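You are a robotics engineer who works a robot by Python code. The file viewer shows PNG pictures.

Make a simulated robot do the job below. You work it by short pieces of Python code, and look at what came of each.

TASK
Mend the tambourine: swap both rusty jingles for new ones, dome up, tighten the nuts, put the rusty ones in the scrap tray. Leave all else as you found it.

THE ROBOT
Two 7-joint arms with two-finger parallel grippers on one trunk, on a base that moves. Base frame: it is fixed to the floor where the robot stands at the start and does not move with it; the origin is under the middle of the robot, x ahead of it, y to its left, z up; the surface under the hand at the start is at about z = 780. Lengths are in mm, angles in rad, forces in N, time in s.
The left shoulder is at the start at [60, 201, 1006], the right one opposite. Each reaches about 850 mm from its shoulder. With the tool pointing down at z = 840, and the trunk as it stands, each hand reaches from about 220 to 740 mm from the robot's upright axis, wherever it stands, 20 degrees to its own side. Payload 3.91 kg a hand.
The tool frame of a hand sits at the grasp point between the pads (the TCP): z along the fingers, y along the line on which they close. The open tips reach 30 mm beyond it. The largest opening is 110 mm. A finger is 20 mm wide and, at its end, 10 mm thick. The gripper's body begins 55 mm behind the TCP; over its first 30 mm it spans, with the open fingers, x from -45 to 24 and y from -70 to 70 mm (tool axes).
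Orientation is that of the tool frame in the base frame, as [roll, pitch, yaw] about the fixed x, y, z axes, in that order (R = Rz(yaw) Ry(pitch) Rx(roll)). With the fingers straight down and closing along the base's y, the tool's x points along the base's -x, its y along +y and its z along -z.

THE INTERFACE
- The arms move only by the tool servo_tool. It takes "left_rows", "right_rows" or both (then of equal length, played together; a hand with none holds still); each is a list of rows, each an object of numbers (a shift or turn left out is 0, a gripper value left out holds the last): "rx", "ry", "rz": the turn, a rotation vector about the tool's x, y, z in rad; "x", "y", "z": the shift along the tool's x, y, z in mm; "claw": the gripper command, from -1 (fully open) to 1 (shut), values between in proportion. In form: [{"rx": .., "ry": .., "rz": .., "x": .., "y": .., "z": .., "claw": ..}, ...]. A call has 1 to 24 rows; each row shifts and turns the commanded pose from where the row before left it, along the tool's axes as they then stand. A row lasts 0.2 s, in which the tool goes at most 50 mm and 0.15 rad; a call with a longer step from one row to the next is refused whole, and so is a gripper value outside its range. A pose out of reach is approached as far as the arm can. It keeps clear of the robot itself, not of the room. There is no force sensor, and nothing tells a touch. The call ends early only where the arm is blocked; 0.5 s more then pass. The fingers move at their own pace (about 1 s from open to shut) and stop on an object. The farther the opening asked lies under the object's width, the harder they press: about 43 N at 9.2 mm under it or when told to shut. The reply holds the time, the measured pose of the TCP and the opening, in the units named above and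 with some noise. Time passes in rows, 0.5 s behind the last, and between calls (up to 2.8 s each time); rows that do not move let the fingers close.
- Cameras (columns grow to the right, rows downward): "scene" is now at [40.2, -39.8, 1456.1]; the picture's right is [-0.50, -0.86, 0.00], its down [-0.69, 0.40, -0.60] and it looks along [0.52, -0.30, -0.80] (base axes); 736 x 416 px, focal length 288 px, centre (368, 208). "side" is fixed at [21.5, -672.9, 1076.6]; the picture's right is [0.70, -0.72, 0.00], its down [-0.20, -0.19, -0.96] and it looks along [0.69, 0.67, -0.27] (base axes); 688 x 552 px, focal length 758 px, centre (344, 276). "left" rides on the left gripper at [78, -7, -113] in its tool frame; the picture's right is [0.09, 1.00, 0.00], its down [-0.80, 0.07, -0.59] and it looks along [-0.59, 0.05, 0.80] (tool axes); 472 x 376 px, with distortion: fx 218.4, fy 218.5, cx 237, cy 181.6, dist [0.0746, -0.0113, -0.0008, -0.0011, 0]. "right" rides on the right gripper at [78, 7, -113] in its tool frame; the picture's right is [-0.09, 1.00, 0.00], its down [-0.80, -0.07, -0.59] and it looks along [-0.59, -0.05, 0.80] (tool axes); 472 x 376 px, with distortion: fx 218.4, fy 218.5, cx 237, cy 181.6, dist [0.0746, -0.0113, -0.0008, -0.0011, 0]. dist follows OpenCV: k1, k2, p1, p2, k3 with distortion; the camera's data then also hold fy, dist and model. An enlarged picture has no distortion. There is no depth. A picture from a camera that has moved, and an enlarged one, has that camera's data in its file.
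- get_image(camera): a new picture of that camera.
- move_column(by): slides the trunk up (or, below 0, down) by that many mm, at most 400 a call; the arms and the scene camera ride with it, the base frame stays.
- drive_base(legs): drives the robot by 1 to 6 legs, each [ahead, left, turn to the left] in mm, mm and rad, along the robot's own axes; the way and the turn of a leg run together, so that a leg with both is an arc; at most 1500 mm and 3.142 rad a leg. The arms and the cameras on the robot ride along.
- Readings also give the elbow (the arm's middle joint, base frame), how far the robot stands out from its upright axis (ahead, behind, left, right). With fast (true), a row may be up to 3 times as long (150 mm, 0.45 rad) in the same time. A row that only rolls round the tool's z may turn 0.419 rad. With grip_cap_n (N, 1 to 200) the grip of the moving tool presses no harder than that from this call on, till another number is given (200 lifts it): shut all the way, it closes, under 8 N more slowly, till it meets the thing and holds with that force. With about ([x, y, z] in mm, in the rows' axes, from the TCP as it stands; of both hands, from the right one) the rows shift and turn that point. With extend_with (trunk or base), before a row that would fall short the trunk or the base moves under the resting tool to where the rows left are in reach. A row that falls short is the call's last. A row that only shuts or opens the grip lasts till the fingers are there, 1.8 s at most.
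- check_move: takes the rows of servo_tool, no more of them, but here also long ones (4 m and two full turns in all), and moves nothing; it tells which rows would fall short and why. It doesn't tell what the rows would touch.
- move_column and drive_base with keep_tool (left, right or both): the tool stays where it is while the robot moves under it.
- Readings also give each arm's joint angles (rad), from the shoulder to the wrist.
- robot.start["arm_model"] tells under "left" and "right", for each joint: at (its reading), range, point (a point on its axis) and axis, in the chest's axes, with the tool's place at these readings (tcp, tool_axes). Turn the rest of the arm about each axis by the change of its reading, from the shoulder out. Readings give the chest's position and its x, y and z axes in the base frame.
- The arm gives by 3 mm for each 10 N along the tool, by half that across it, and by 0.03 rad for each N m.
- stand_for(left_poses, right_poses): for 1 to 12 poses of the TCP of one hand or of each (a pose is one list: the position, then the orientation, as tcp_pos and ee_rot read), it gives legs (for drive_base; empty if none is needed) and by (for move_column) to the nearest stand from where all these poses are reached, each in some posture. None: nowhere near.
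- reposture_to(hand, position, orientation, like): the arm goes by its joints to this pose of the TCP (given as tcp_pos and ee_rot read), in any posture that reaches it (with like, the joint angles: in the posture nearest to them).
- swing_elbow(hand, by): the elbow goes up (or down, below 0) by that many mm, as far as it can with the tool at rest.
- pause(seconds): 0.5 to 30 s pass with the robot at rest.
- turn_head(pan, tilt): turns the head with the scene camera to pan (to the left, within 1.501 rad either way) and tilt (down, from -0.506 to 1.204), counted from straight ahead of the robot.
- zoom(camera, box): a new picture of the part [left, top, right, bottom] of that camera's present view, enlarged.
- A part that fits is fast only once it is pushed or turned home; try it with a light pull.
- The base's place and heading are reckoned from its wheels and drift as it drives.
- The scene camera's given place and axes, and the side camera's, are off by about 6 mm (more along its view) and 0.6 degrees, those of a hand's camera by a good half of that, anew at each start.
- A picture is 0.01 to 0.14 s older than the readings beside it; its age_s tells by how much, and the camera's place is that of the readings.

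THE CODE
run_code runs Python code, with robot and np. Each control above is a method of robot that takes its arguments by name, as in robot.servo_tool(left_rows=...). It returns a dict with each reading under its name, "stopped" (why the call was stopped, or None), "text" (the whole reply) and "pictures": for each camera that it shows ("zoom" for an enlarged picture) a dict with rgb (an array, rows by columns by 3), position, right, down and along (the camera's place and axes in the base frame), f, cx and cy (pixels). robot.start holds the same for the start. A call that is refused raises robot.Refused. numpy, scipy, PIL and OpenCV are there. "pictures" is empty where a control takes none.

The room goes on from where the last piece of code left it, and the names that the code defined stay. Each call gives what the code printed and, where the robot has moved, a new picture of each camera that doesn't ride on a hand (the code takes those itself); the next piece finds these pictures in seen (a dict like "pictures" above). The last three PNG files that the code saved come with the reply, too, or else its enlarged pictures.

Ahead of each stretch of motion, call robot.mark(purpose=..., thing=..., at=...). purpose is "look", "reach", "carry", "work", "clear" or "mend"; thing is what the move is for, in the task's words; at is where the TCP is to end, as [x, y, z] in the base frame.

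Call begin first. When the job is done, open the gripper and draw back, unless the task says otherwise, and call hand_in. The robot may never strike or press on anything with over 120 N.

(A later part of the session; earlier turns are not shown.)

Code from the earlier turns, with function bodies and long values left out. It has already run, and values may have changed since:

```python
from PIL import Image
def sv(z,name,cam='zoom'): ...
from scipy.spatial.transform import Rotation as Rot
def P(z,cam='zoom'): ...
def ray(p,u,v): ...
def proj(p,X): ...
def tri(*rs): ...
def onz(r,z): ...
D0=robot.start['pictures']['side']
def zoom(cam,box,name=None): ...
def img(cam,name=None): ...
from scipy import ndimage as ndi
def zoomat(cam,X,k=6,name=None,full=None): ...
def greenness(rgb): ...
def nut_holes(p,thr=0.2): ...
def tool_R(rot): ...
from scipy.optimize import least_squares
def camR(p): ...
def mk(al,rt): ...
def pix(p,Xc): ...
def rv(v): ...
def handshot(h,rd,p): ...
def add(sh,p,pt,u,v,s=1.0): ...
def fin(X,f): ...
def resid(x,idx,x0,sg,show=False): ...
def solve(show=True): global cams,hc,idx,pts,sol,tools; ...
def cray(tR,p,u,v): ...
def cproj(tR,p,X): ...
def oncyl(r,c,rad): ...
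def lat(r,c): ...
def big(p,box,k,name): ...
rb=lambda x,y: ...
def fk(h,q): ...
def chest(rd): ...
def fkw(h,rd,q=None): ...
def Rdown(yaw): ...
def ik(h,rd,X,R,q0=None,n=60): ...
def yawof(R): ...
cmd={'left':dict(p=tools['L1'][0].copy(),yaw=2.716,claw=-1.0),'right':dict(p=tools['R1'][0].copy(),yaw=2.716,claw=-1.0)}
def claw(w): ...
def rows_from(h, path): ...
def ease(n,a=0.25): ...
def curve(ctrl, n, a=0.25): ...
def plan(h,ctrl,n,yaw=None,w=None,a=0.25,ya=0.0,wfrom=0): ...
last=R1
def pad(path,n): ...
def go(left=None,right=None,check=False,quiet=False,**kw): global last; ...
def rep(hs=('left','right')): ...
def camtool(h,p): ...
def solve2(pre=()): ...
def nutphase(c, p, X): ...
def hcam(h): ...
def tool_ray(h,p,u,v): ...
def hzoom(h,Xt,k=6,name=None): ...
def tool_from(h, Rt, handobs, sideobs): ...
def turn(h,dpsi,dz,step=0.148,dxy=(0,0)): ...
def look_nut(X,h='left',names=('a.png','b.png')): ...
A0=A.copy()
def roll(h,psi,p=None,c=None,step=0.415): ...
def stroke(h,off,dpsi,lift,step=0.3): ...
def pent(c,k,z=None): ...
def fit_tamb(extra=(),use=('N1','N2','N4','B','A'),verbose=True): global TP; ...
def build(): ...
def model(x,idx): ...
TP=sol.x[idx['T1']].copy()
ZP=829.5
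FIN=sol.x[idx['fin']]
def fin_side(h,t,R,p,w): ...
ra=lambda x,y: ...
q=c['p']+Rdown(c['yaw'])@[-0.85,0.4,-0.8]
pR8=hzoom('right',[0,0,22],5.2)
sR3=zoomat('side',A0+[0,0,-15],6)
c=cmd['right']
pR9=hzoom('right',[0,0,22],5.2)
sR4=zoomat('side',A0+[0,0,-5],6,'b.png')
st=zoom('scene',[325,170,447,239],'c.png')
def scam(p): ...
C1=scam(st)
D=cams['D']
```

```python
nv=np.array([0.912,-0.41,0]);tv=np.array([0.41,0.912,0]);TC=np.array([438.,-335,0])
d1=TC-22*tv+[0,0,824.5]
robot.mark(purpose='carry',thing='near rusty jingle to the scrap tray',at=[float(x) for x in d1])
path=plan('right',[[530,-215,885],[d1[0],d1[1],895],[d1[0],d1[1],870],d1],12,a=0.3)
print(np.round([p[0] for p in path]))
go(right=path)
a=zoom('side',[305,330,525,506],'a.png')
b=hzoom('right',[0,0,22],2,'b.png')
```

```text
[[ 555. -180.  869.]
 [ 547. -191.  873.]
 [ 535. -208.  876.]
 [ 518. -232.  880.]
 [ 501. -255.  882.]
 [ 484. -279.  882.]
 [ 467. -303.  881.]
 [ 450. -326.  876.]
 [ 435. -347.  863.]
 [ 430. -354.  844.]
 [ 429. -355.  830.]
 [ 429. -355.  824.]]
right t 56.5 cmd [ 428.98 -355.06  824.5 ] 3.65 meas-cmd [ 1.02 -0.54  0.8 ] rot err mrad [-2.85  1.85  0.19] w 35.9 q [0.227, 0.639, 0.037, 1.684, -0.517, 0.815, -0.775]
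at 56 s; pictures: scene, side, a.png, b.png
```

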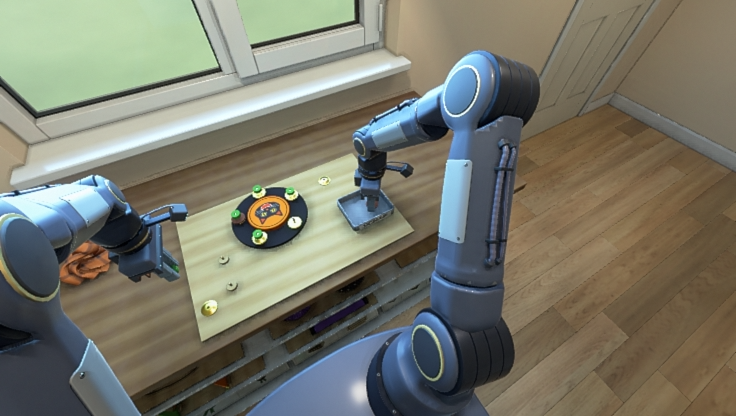

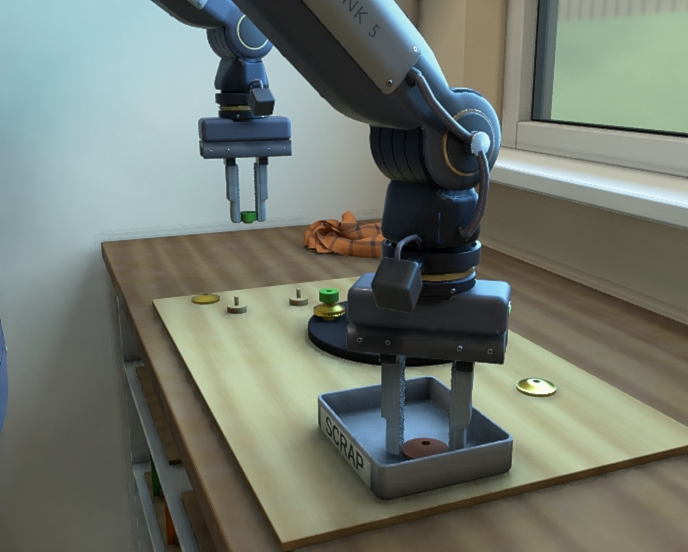

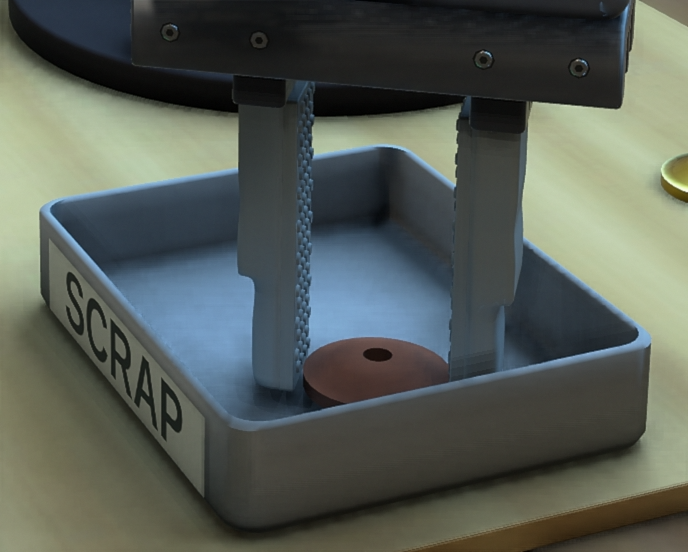

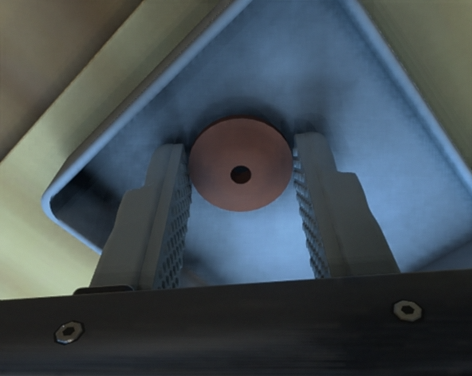

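```python
c=cmd['right'];q=c['p']+[0,0,-2]
go(right=[(q,c['yaw'],1.0),(q,c['yaw'],claw(46))],quiet=True)
JR=pts['JR'].copy()
robot.mark(purpose='reach',thing='new jingle on the right',at=[float(JR[0]),float(JR[1]),818.5])
path=plan('right',[q+[0,0,75],q+[10,0,90],[JR[0],JR[1],890],[JR[0]-0.5,JR[1],830]],12,a=0.3)
print(np.round([p[0] for p in path]))
go(right=path)
pJ1=hzoom('right',[0,0,32],5.2); big(pJ1,(0,0,472,376),2,'a.png')
sJ1=zoomat('side',JR+[0,0,0],6,'b.png')
t3,Rt3=camtool('right',pJ1); print(t3-cmd['right']['p'],Rot.from_matrix(Rt3@Rdown(cmd['right']['yaw']).T).as_rotvec()*1000)
```

```text
[[ 429. -355.  828.]
 [ 429. -355.  841.]
 [ 433. -355.  862.]
 [ 450. -354.  884.]
 [ 477. -353.  892.]
 [ 505. -352.  891.]
 [ 533. -351.  886.]
 [ 559. -350.  877.]
 [ 584. -349.  863.]
 [ 599. -348.  848.]
 [ 604. -348.  835.]
 [ 605. -348.  830.]]
right t 60.0 cmd [ 604.64 -347.88  830.  ] 3.65 meas-cmd [ 0.66 -0.32  0.9 ] rot err mrad [-1.92  4.66  0.18] w 46.0 q [0.052, 1.052, 0.08, 0.951, -0.461, 1.175, -0.757]
[-0.84  0.67  0.51] [-3.32  2.57  1.56]
at 60 s; pictures: scene, side, a.png, b.png
```

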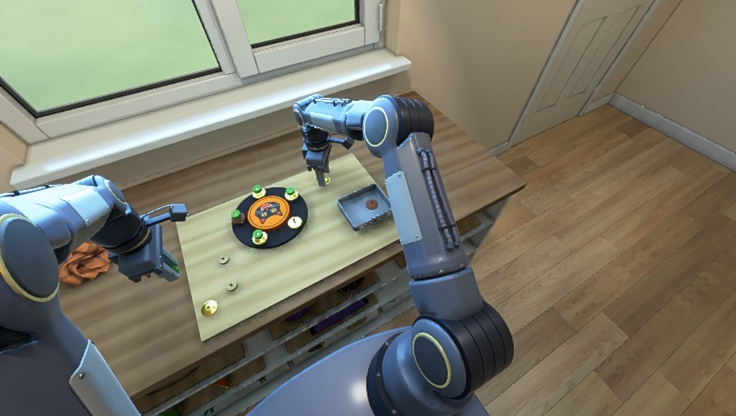

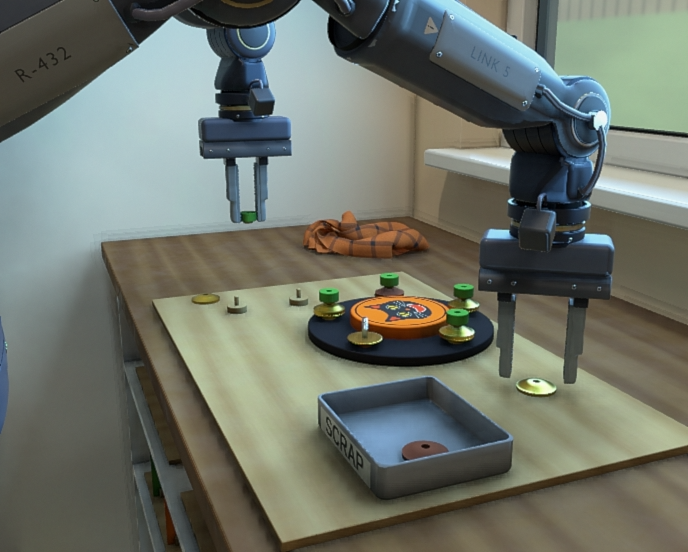

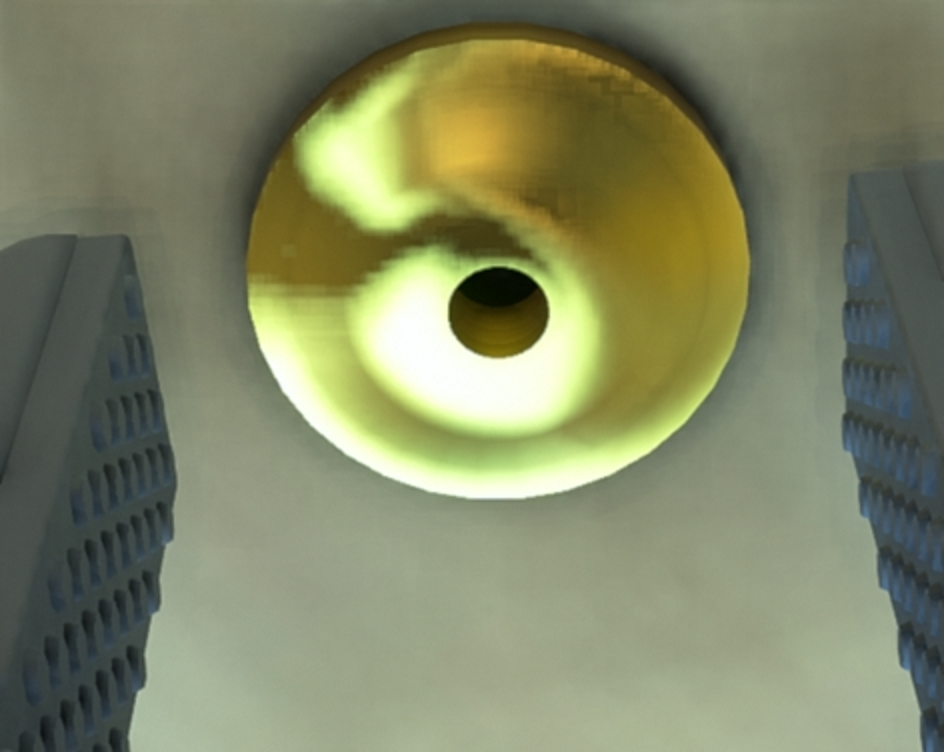

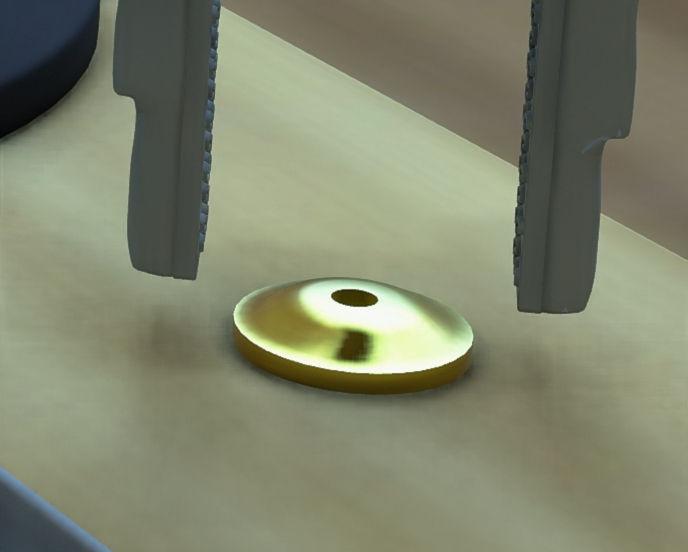

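```python
Rm=handshot('right',last,pJ1)[1];w=46
JRw=onz(cray(cams['D'],sJ1,354.5,297.5),795.8);print(JRw,JR)
t,e=tool_from('right',Rm,[(pJ1,JRw,249.3,156.0)],[(sJ1,fin([10,w/2,30],FIN),196.5,280),(sJ1,fin([10,-w/2,30],FIN),518,312.5)])
print(t,e,'tool-cmd',t-cmd['right']['p'],'hole in tool',Rm.T@(JRw-t),'world',JRw-t,'tip z',t[2]-30)
```

```text
[ 605.11 -347.83  795.8 ] [ 605.14 -347.88  795.8 ]
[ 604.81 -348.14  830.37] [0.04, 0.18, 0.15] tool-cmd [ 0.16 -0.26  0.37] hole in tool [-0.57  0.14 34.57] world [  0.3    0.3  -34.57] tip z 800.3694068090507
at 60 s; pictures: none, as the robot has not moved
```

```python
c=cmd['right'];tg=c['p']+[0.3,0.3,-11.8]
path=plan('right',[tg],4,w=43,a=0.4)+[(tg,c['yaw'],claw(43)),(tg,c['yaw'],1.0)]
go(right=path,grip_cap_n=15)
pJ2=hzoom('right',[0,0,22],5.2); big(pJ2,(0,0,472,376),2,'a.png')
sJ2=zoomat('side',JR+[0,0,0],6,'b.png')
```

```text
right t 62.6 cmd [ 604.94 -347.58  818.2 ] 3.65 meas-cmd [0.16 0.48 0.6 ] rot err mrad [2.16 3.5  2.18] w 35.5 q [0.058, 1.07, 0.079, 0.955, -0.461, 1.154, -0.757]
at 63 s; pictures: scene, side, a.png, b.png
```

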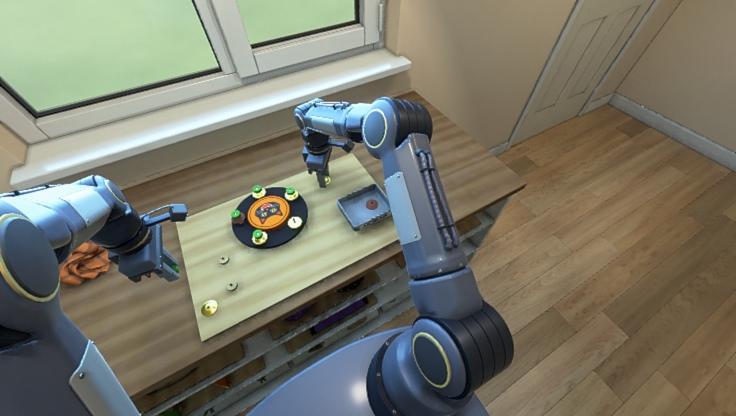

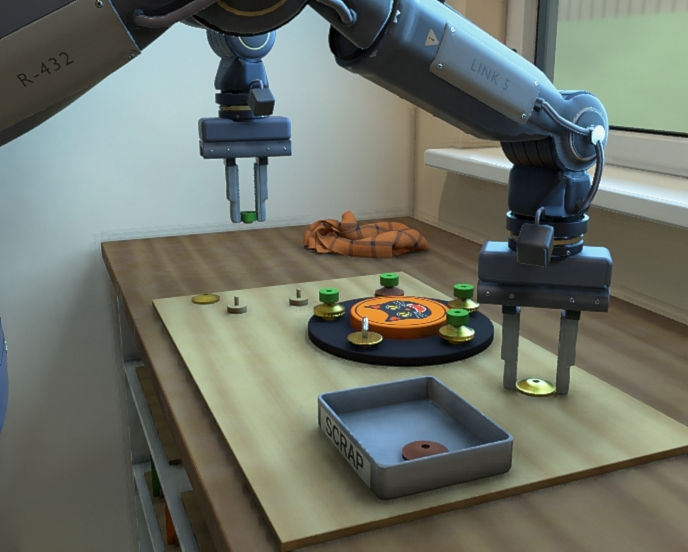

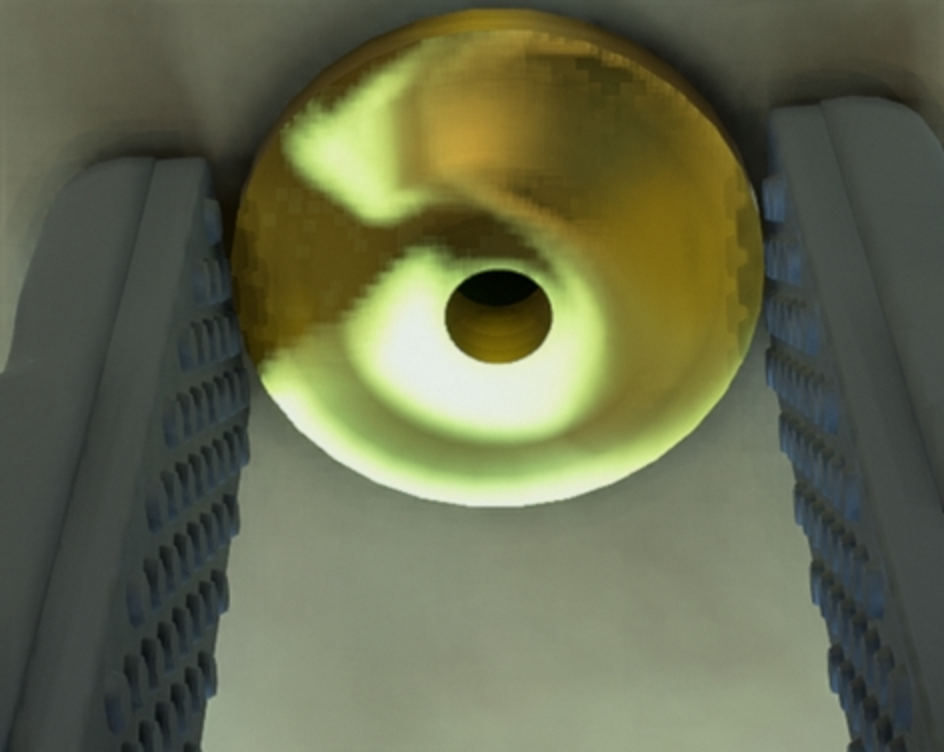

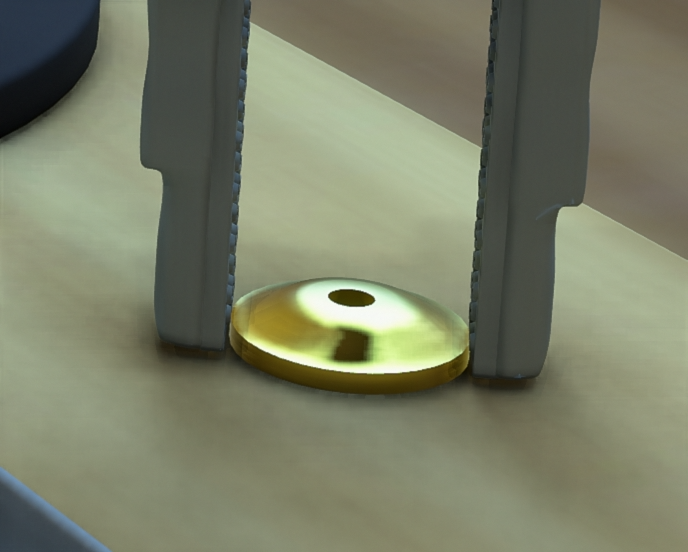

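```python
fit_tamb(use=('N1','N2','N4','B'));PA=pent(TP,'A',ZP);print(PA)
c=cmd['right'];q=c['p']
robot.mark(purpose='carry',thing='new jingle to the near post',at=[float(PA[0]),float(PA[1]),838.])
path=plan('right',[q+[0,0,70],q+[-5,10,85],[PA[0],PA[1]-3,900],[PA[0],PA[1]-0.3,863.0]],12,a=0.3)
print(np.round([p[0] for p in path]))
go(right=path)
fr=img('right')
pK=hzoom('right',[5,0,35],4); big(pK,(0,0,472,376),2,'a.png')
sK=zoomat('side',A0+[0,0,-5],6); big(sK,(150,150,570,480),2,'b.png')
pN=zoomat('right',pent(TP,'N2'),6,full=fr); print(nut_holes(pN))
```

```text
tamb shift [-0.42  0.7 ] deg 1.72 ['N1', 'N2', 'N4', 'B'] [ 0.51 -0.07 -0.12 -0.15 -0.14  0.16 -0.24 -0.09]
[ 558.29 -175.29  829.5 ]
[[ 605. -348.  823.]
 [ 605. -347.  836.]
 [ 604. -344.  856.]
 [ 599. -329.  877.]
 [ 593. -306.  888.]
 [ 586. -281.  892.]
 [ 579. -255.  892.]
 [ 572. -229.  890.]
 [ 565. -204.  884.]
 [ 561. -186.  876.]
 [ 559. -177.  868.]
 [ 558. -176.  863.]]
right t 65.3 cmd [ 558.29 -175.59  863.  ] 3.65 meas-cmd [ 0.31  0.49 -0.7 ] rot err mrad [0.41 2.52 2.18] w 35.5 q [-0.208, 0.831, 0.103, 1.473, -0.497, 1.002, -0.346]
[(np.float64(230.3161403508772), np.float64(167.52035087719298), 1425)]
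at 65 s; pictures: scene, side, a.png, b.png
```

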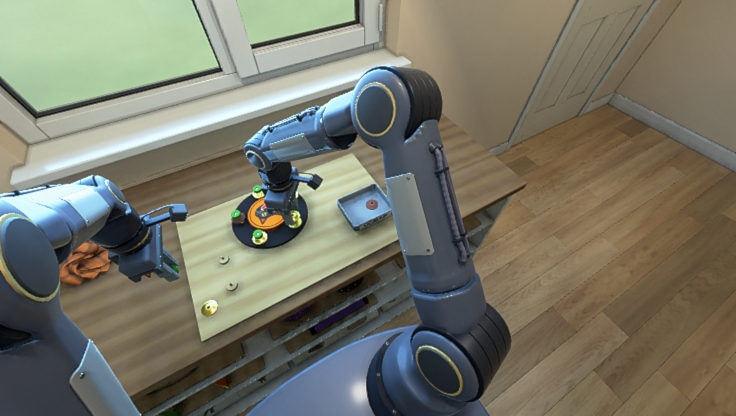

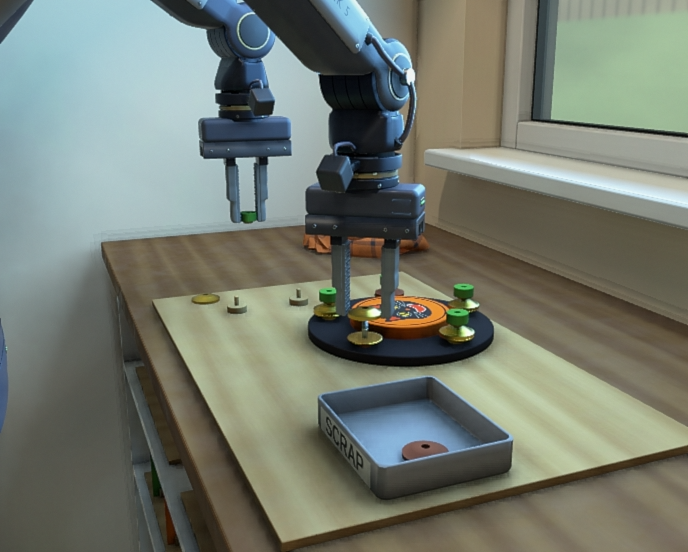

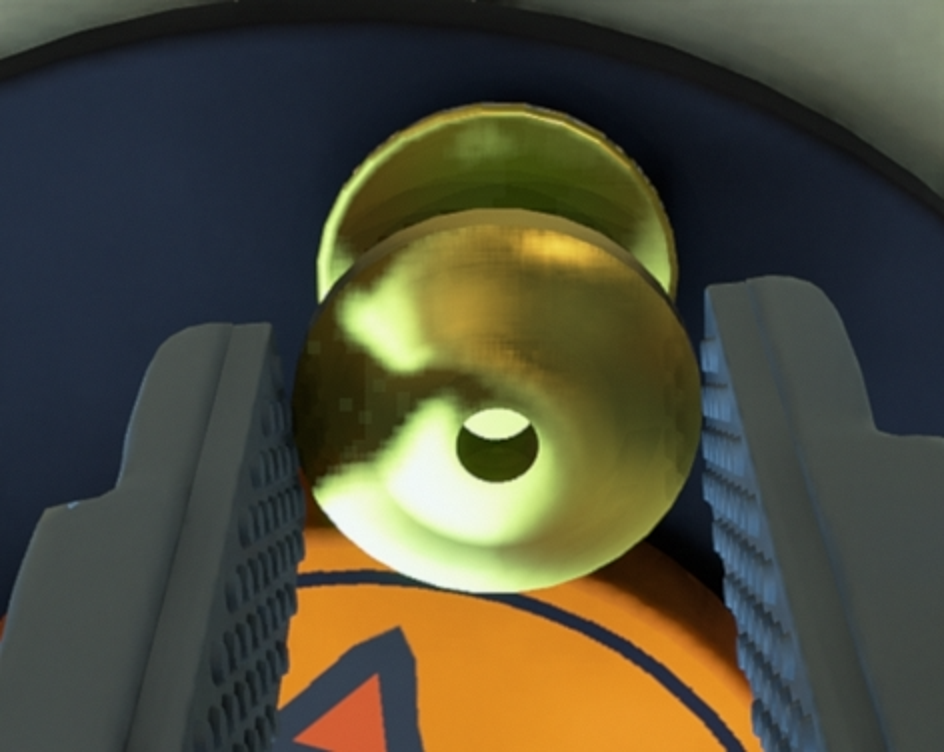

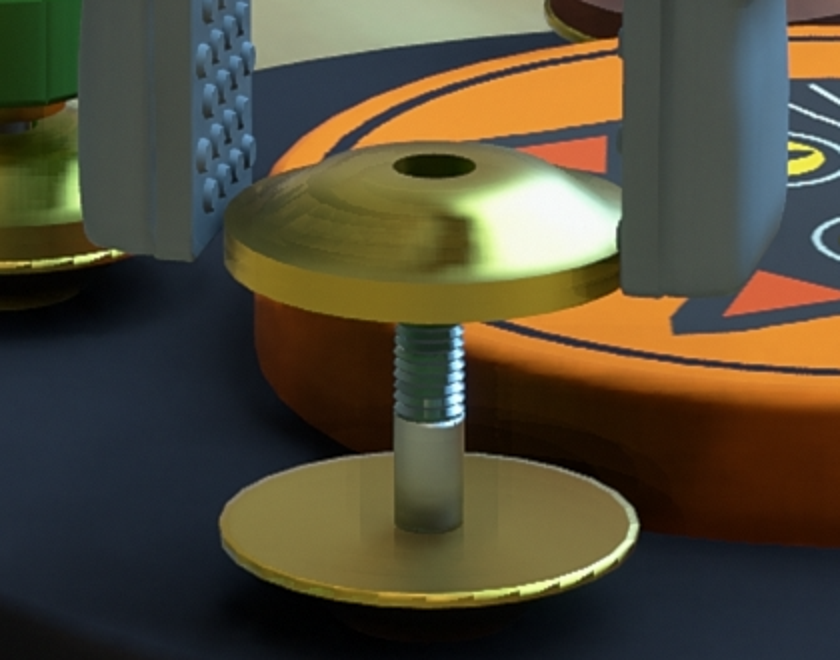

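```python
def disc_edge(h,p,Xt,rad,angs):
    a=p['rgb'].astype(float);d=ndi.gaussian_filter(a[...,1]-a[...,2],0.7);out=[]
    for th in np.radians(angs):
        rr=np.arange(rad+3,rad-3,-0.04);uv=np.array([cproj(hc[h],p,Xt+[r*np.cos(th),r*np.sin(th),0]) for r in rr])
        v=ndi.map_coordinates(d,[uv[:,1]-.5,uv[:,0]-.5],order=1);bg=np.median(v[:10]);i=np.argmax(v>bg+22)
        if i>0: out.append(uv[i])
    return np.array(out)
def fit_circle(h,p,uv,z,rad=None):
    X=np.array([onz(tool_ray(h,p,*q),z)[:2] for q in uv])
    if rad is None:
        s=least_squares(lambda c:np.linalg.norm(X-c[:2],axis=1)-c[2],[0,0,18],loss='soft_l1',f_scale=.1);return s.x,np.std(s.fun)
    s=least_squares(lambda c:np.linalg.norm(X-c,axis=1)-rad,[0,0],loss='soft_l1',f_scale=.1);return s.x,np.std(s.fun)
Rm=handshot('right',last,pK)[1];w=35.5
hs=nut_holes(pN)[0]
so=[(sK,fin([10,w/2,30],FIN),150+193/2,150+262/2),(sK,fin([10,-w/2,30],FIN),150+622/2,150+295/2)]
t,e=tool_from('right',Rm,[(pN,pent(TP,'N2'),hs[0],hs[1])],so)
print(t,e,'post in tool',Rm.T@(PA-t))
H,e=tri(cray(cams['D'],sK,150+434/2,150+166/2),(t+Rm@hc['right'][0],Rm@tool_ray('right',pK,248.7,222.5)[1]));print('hole',H,e,'in tool',Rm.T@(H-t),'post-hole',PA-H)
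Xd=Rm.T@(pent(TP,'A',806.9)-t);uv=disc_edge('right',pK,Xd,18,np.arange(-95,96,5))
print(Xd,fit_circle('right',pK,uv,Xd[2]),fit_circle('right',pK,uv,Xd[2],18))
print('side: post base',lat(cray(cams['D'],sK,150+429/2,150+500/2),PA),'hole',lat(cray(cams['D'],sK,150+434/2,150+166/2),PA))
```

```text
[ 558.49 -175.44  862.97] [0.32, 0.24, 0.1] post in tool [ 0.04  0.18 33.47]
hole [ 558.55 -175.3   839.63] [0.05, 0.05] in tool [-0.16  0.05 23.34] post-hole [ -0.26   0.02 -10.13]
[ 0.01  0.15 56.07] (array([-0.07,  0.33, 18.17]), np.float64(0.059627264688038494)) (array([0.14, 0.34]), np.float64(0.09200672853643234))
side: post base -0.20673672229772486 hole 0.14128464109875735
at 65 s; pictures: none, as the robot has not moved
```

```python
c=cmd['right'];tg=c['p']+Rdown(c['yaw'])@[0.15,0.25,9.5]
go(right=plan('right',[tg],4,a=0.3))
pK2=hzoom('right',[5,0,35],4); big(pK2,(0,0,472,376),2,'a.png')
sK2=zoomat('side',A0+[0,0,-5],6); big(sK2,(150,150,570,480),2,'b.png')
```

```text
right t 66.2 cmd [ 558.04 -175.44  853.5 ] 3.65 meas-cmd [-0.84  0.64 -0.1 ] rot err mrad [2.16 3.5  2.18] w 35.4 q [-0.204, 0.845, 0.099, 1.482, -0.503, 0.981, -0.342]
at 66 s; pictures: scene, side, a.png, b.png
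```

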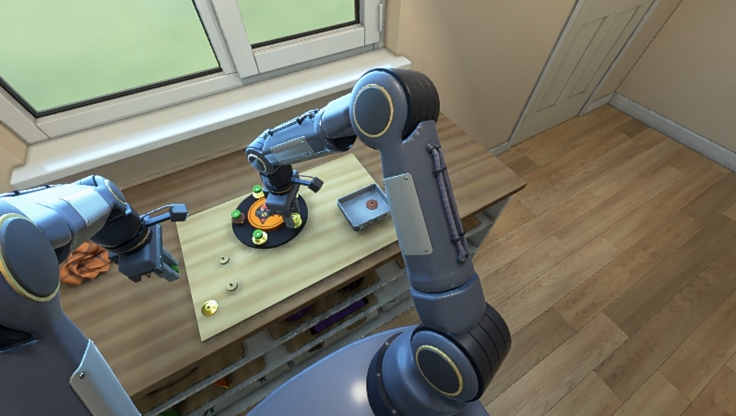

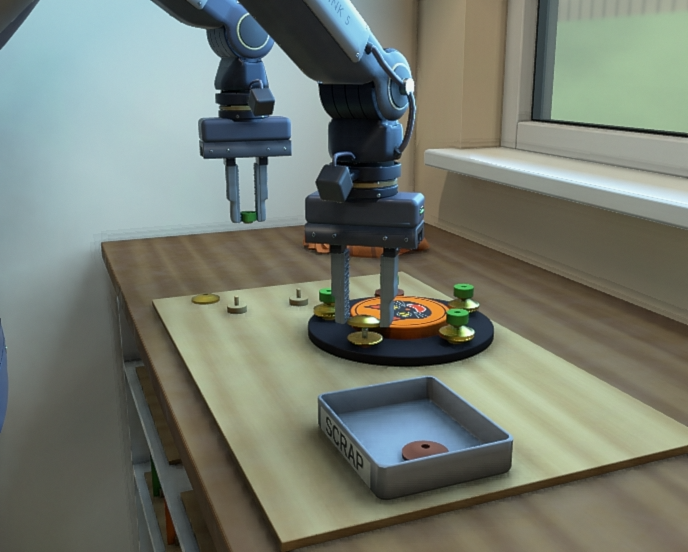

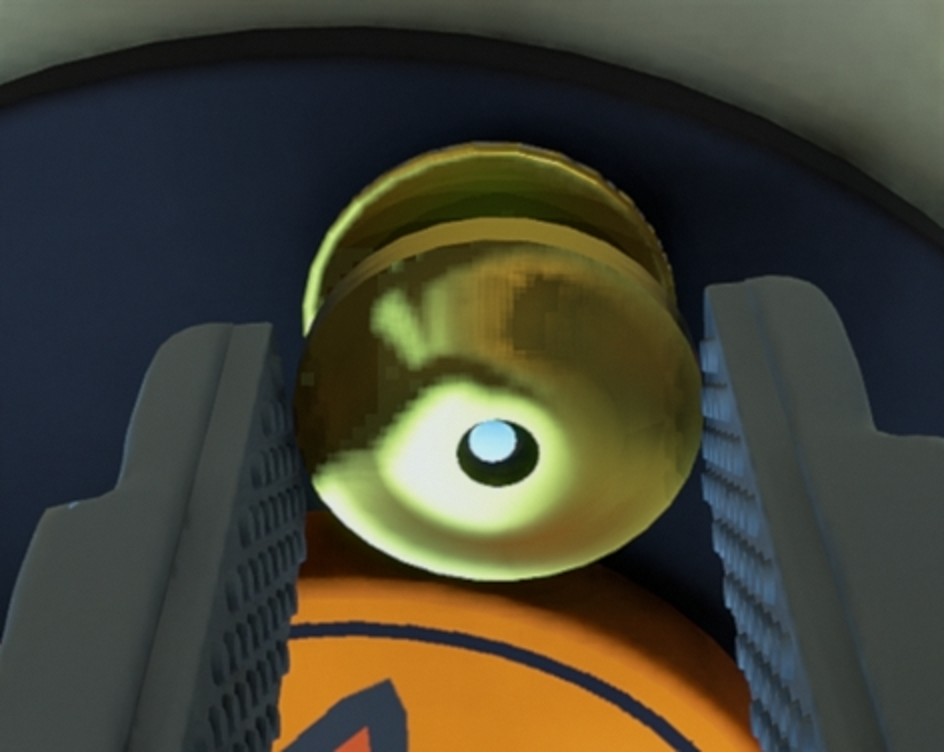

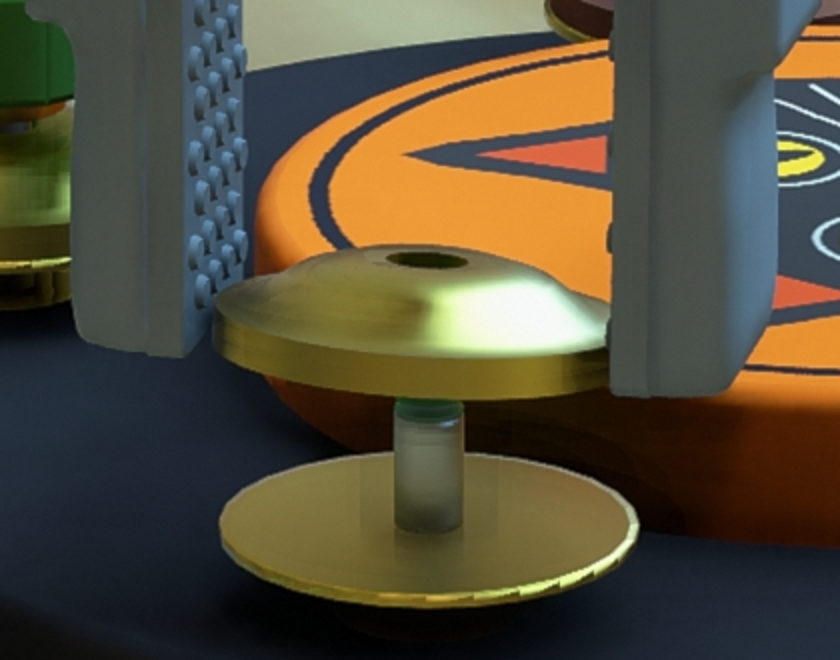

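```python
Rm=handshot('right',last,pK2)[1];w=35.5
so=[(sK2,fin([10,w/2,30],FIN),150+183/2,150+359/2),(sK2,fin([10,-w/2,30],FIN),150+612/2,150+395/2)]
PAs=onz(cray(cams['D'],sR4,365,291),ZP);print(PAs,PA)
t,e=tool_from('right',Rm,[(pK2,PA,246.5,220.2)],so)
print(t,e,'post in tool',Rm.T@(PA-t))
H,e=tri(cray(cams['D'],sK2,150+427/2,150+260/2),(t+Rm@hc['right'][0],Rm@tool_ray('right',pK2,249,226.7)[1]));print('hole',H,e,'in tool',Rm.T@(H-t))
Xd=Rm.T@(pent(TP,'A',806.9)-t);uv=disc_edge('right',pK2,Xd,18,np.arange(-80,81,5))
print(Xd,fit_circle('right',pK2,uv,Xd[2]),fit_circle('right',pK2,uv,Xd[2],18.17))
Image.fromarray(np.zeros((8,8,3),np.uint8)).save('n.png')
```

```text
[ 557.73 -175.57  829.5 ] [ 558.29 -175.29  829.5 ]
[ 557.64 -175.11  854.24] [0.17, 0.15, 0.03] post in tool [-0.54 -0.53 24.73]
hole [ 558.33 -174.66  831.12] [0.0, 0.0] in tool [-0.87 -0.   23.12]
[-0.59 -0.59 47.33] (array([-0.58, -0.54, 18.05]), np.float64(0.09200082557971673)) (array([-0.73, -0.53]), np.float64(0.10322801812319733))
at 66 s; pictures: n.png
```

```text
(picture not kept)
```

```python
c=cmd['right'];q=c['p']+Rdown(c['yaw'])@[-0.45,-0.55,1.5];tg=q+[0,0,-13.7]
go(right=[(q,c['yaw'],1.0)]+[(q+(tg-q)*f,c['yaw'],1.0) for f in (0.2,0.45,0.7,0.9,1.0)])
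pK3=hzoom('right',[5,0,25],4); big(pK3,(0,0,472,376),2,'a.png')
sK3=zoomat('side',A0+[0,0,-5],6); big(sK3,(150,150,570,480),2,'b.png')
```

```text
right t 67.7 cmd [ 558.7 -175.7  838.3] 3.65 meas-cmd [-0.2  0.2  1.6] rot err mrad [2.93 6.22 2.17] w 33.6 q [-0.199, 0.871, 0.093, 1.484, -0.51, 0.951, -0.339]
at 68 s; pictures: scene, side, a.png, b.png
```

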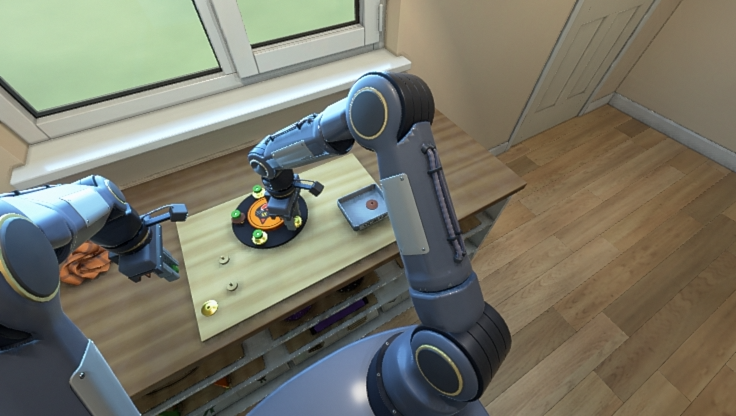

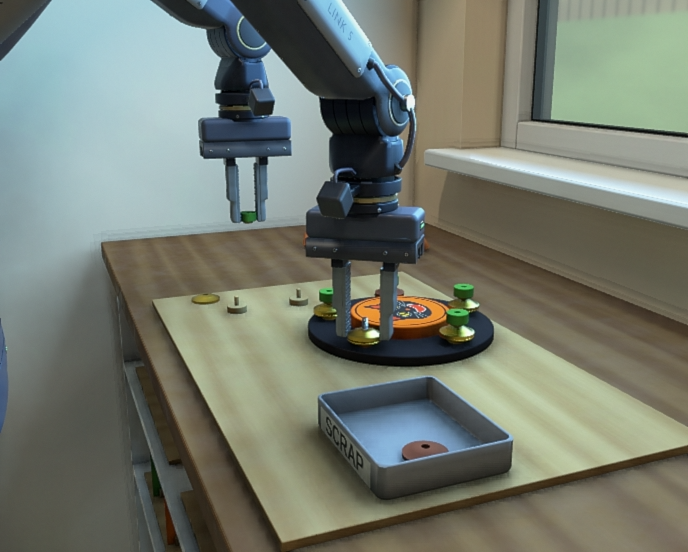

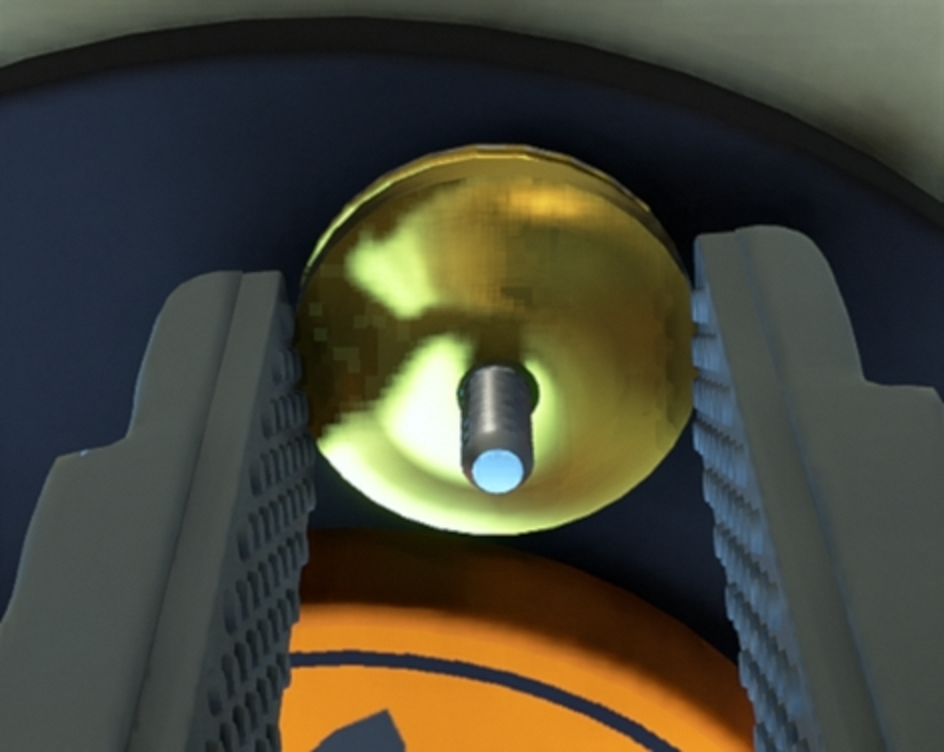

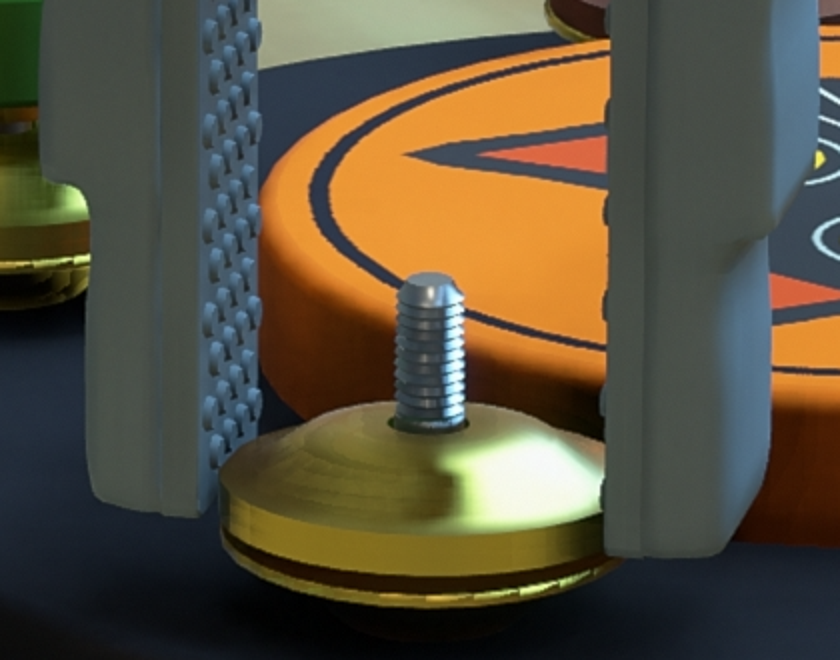

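```python
c=cmd['right'];q=c['p']+[0,0,-1.3]
go(right=[(q,c['yaw'],1.0),(q,c['yaw'],claw(46))],quiet=True)
sK4=zoomat('side',A0+[0,0,-5],6); big(sK4,(150,150,570,480),2,'c.png')
robot.mark(purpose='carry',thing='nut back to the near post',at=[float(PA[0]),float(PA[1]),853.])
pr=plan('right',[q+[0,0,70],q+[-3,-15,95],[520,-385,930]],10,a=0.3)
pl=plan('left',[[PA[0]+8,PA[1]+30,925],[PA[0],PA[1],905],[PA[0]+0.3,PA[1]-1,866]],11,yaw=5.077,a=0.3)
pl=[(cmd['left']['p'].copy(),cmd['left']['yaw'],1.0)]*3+pl
print(np.round([np.linalg.norm((a[0]-b[0])[:2]) for a,b in zip(pl,pad(pr,14))]));print(np.round([p[0] for p in pr]))
print(np.round([np.linalg.norm([r.get(k,0) for k in 'xyz']) for r in rows_from('left',pl)]),np.round([np.linalg.norm([r.get(k,0) for k in 'xyz']) for r in rows_from('right',pr)]))
```

```text
[279. 280. 292. 314. 330. 336. 335. 330. 313. 284. 248. 221. 213. 212.]
[[ 559. -176.  845.]
 [ 558. -177.  866.]
 [ 556. -189.  896.]
 [ 551. -219.  915.]
 [ 544. -253.  924.]
 [ 538. -289.  928.]
 [ 531. -324.  930.]
 [ 525. -356.  930.]
 [ 522. -377.  930.]
 [ 520. -385.  930.]]
[ 0.  0.  0.  8. 19. 31. 37. 37. 37. 37. 37. 30. 19.  8.] [ 8. 21. 32. 36. 36. 36. 36. 33. 21.  8.]
at 69 s; pictures: scene, side, c.png
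```

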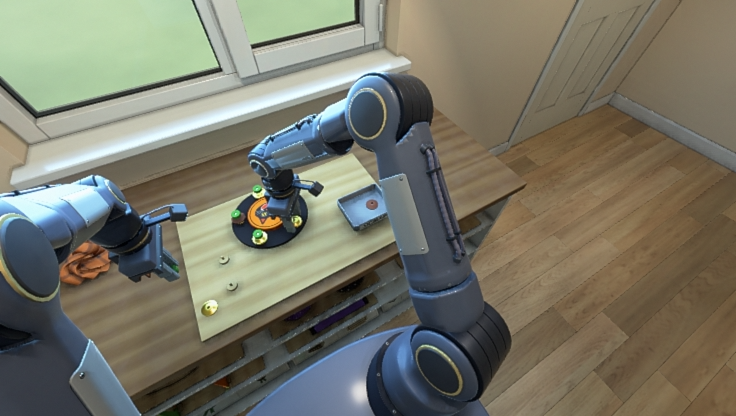

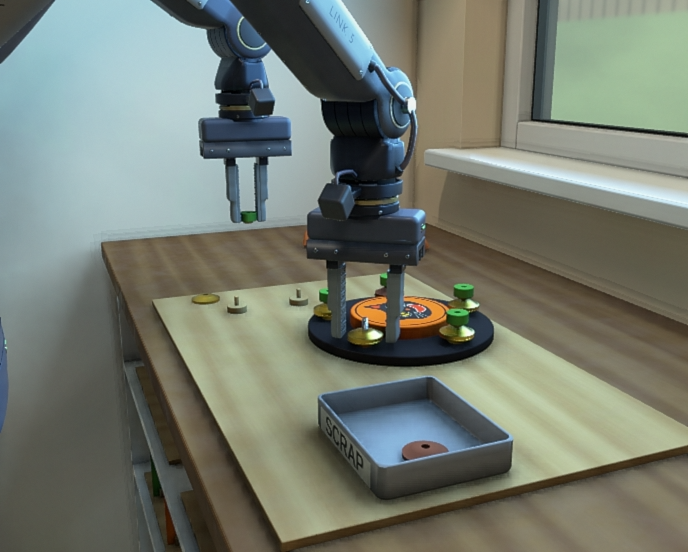

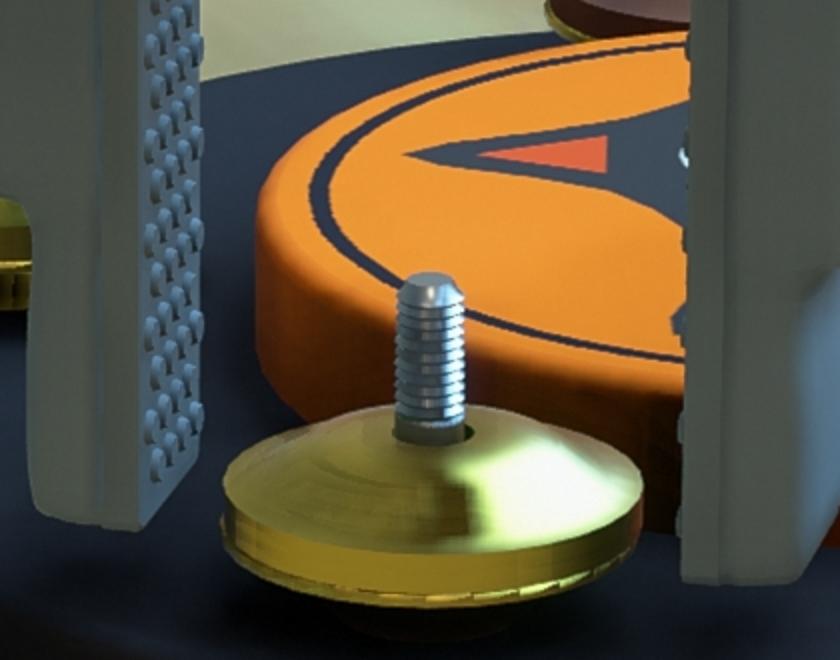

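```python
go(pl,pr)
fl=img('left')
pM=hzoom('left',[3,0,30],5); big(pM,(0,0,472,376),2,'a.png')
sM=zoomat('side',A0+[0,0,-5],6); big(sM,(200,120,520,470),3,'b.png')
t3,Rt3=camtool('left',pM); print(t3-cmd['left']['p'],Rot.from_matrix(Rt3@Rdown(cmd['left']['yaw']).T).as_rotvec()*1000)
```

```text
left t 72.7 cmd [ 558.59 -176.29  866.  ] 5.077 meas-cmd [-0.49  0.69 -3.1 ] rot err mrad [-1.15  0.2  -1.81] w 21.6 q [-0.984, 1.292, -0.913, 1.14, 0.614, 1.189, 2.58]
right t 72.7 cmd [ 520. -385.  930.] 3.65 meas-cmd [ 0.5  0.2 -0.9] rot err mrad [0.03 1.16 1.19] w 45.8 q [0.131, 0.714, 0.094, 1.194, -0.438, 1.243, -0.848]
[-0.68  2.47 -1.35] [ 1.01 -0.61 -2.85]
at 73 s; pictures: scene, side, a.png, b.png
```

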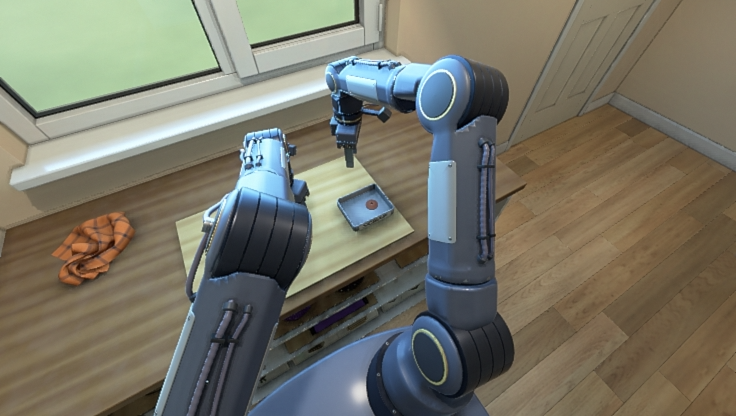

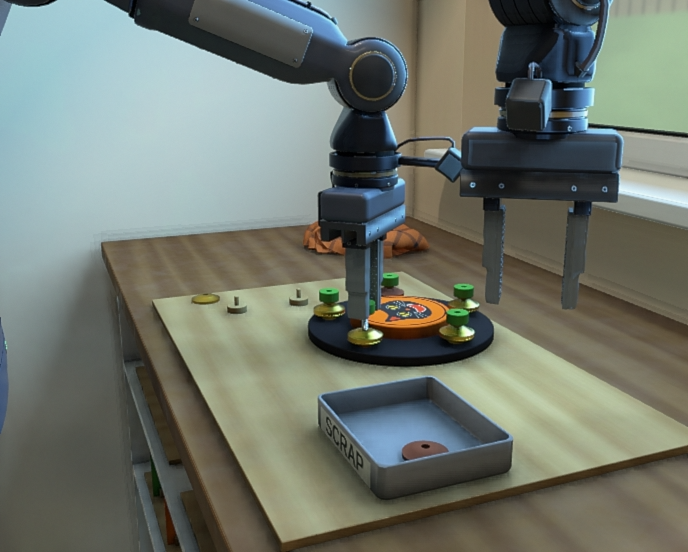

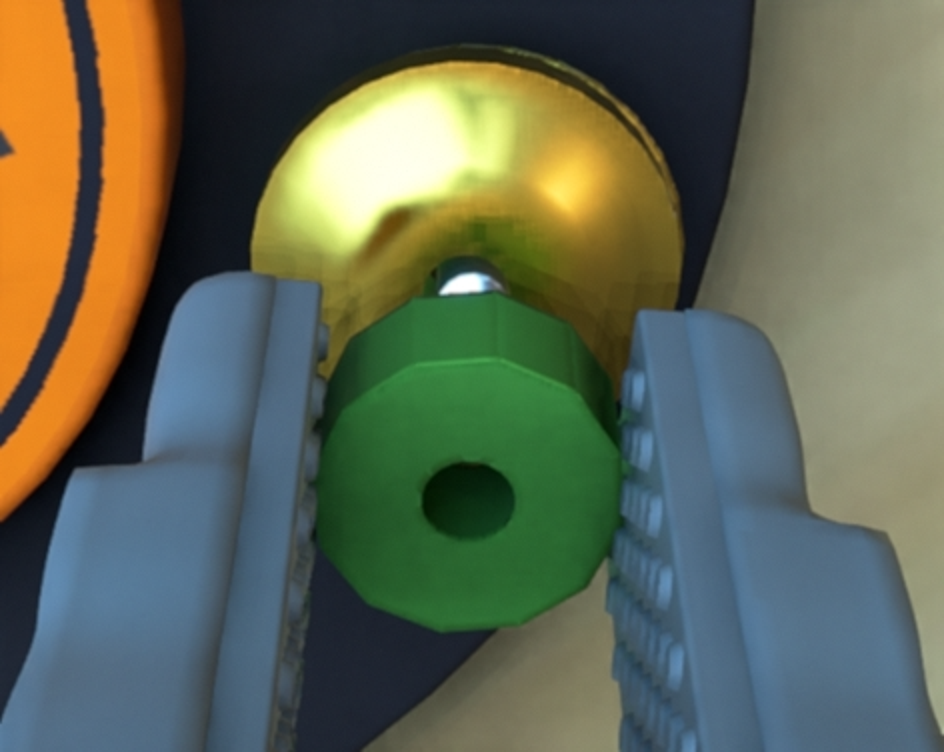

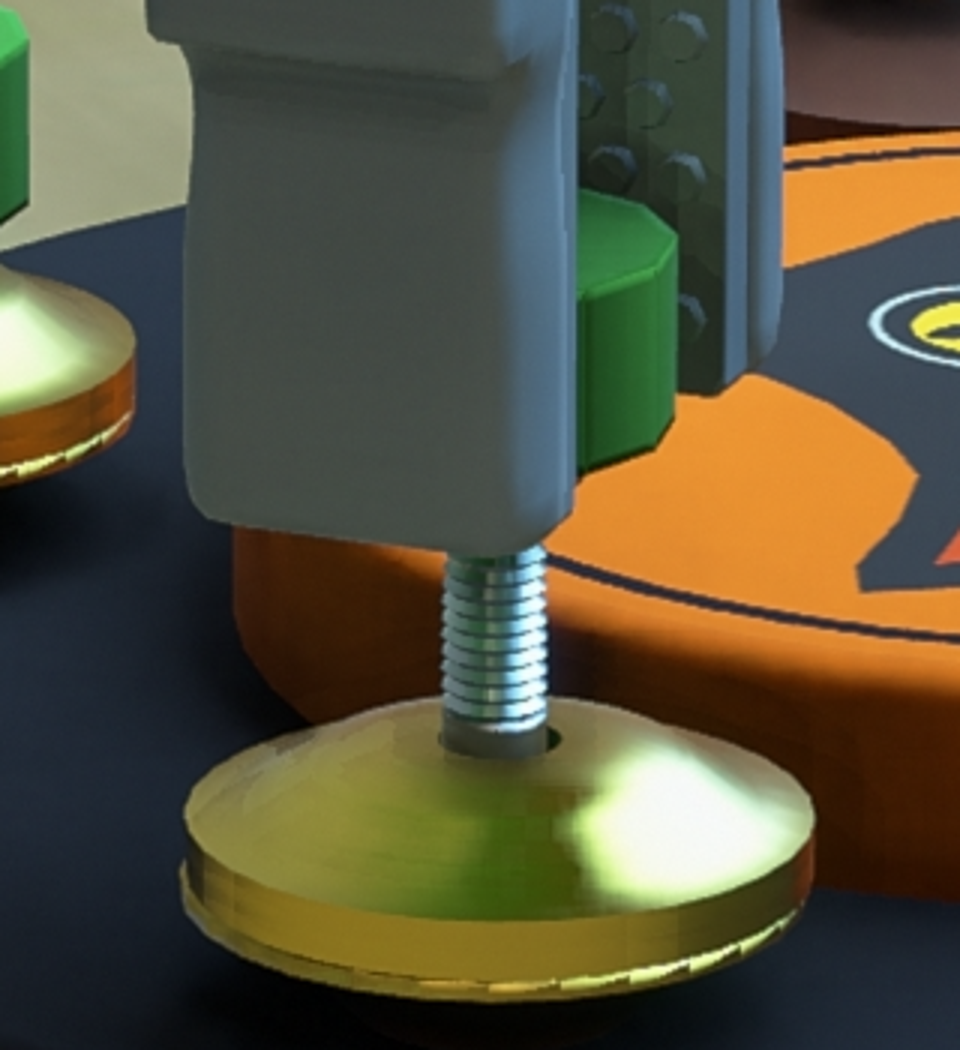

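```python
Rm=handshot('left',last,pM)[1];w=21.6
fit_tamb(extra=[(sK4,'A',ZP,150+431/2,150+280/2)],use=('N1','N2','N4','B'));PA=pent(TP,'A',ZP)
Pb=PA+Rm@[3,0,0];Pb[2]=817.5
t,e=tool_from('left',Rm,[(pM,Pb,471/2,272/2)],[(sM,fin([10,-w/2,30],FIN),200+724/3,120+395/3),(sM,fin([10,w/2,30],FIN),200+574/3,120+510/3)])
print(t,e,'tool-cmd',t-cmd['left']['p'],'post in tool',Rm.T@(PA-t))
for z in (17.5,18.4,19): print(onz(tool_ray('left',pM,468.3/2,500.5/2),z))
print('side lateral post',lat(cray(cams['D'],sM,365,120+640/3),PA),'nut right edge',lat(cray(cams['D'],sM,426,120+330/3),PA))
print('nut top z',oncyl(cray(cams['D'],sM,200+590/3,120+293/3),t,11.3),t)
print('hand lateral',onz(tool_ray('left',pM,471/2,290/2),t[2]-817.3))
Image.fromarray(np.zeros((8,8,3),np.uint8)).save('n.png')
```

```text
tamb shift [-0.44  0.68] deg 1.68 ['A', 'N1', 'N2', 'N4', 'B'] [ 0.21 -0.15  0.63 -0.05 -0.36  0.34  0.05 -0.01 -0.54 -0.25]
[ 557.98 -174.87  864.29] [0.15, 0.19, 0.12] tool-cmd [-0.61  1.42 -1.71] post in tool [ 0.45 -0.12 34.79]
[-0.18 -0.04 17.5 ]
[-0.72  0.01 18.4 ]
[-1.08  0.05 19.  ]
side lateral post -0.10125062394739026 nut right edge 10.205850324751374
nut top z [ 554.58 -185.64  845.55] [ 557.98 -174.87  864.29]
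hand lateral [ 1.94  0.01 46.99]
at 73 s; pictures: n.png
```

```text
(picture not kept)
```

```python
c=cmd['left'];q=c['p']+Rdown(c['yaw'])@[1.2,-0.1,0.3];tg=q+[0,0,-6]
go([(q,c['yaw'],1.0),(q+[0,0,-1.5],c['yaw'],1.0),(q+[0,0,-4],c['yaw'],1.0),(tg,c['yaw'],1.0)])
pM=hzoom('left',[3,0,30],5); big(pM,(0,0,472,376),2,'a.png')
sM=zoomat('side',A0+[0,0,-5],6); big(sM,(200,120,520,470),3,'b.png')
t3,Rt3=camtool('left',pM); print(t3-cmd['left']['p'],Rot.from_matrix(Rt3@Rdown(cmd['left']['yaw']).T).as_rotvec()*1000)
```

```text
left t 74.0 cmd [ 559.11 -177.37  859.7 ] 5.077 meas-cmd [-0.51  1.07 -1.1 ] rot err mrad [ 0.72  0.91 -1.81] w 21.6 q [-0.977, 1.302, -0.908, 1.133, 0.618, 1.183, 2.581]
[ 0.09  2.27 -0.39] [ 2.15  1.74 -2.22]
at 74 s; pictures: scene, side, a.png, b.png
```

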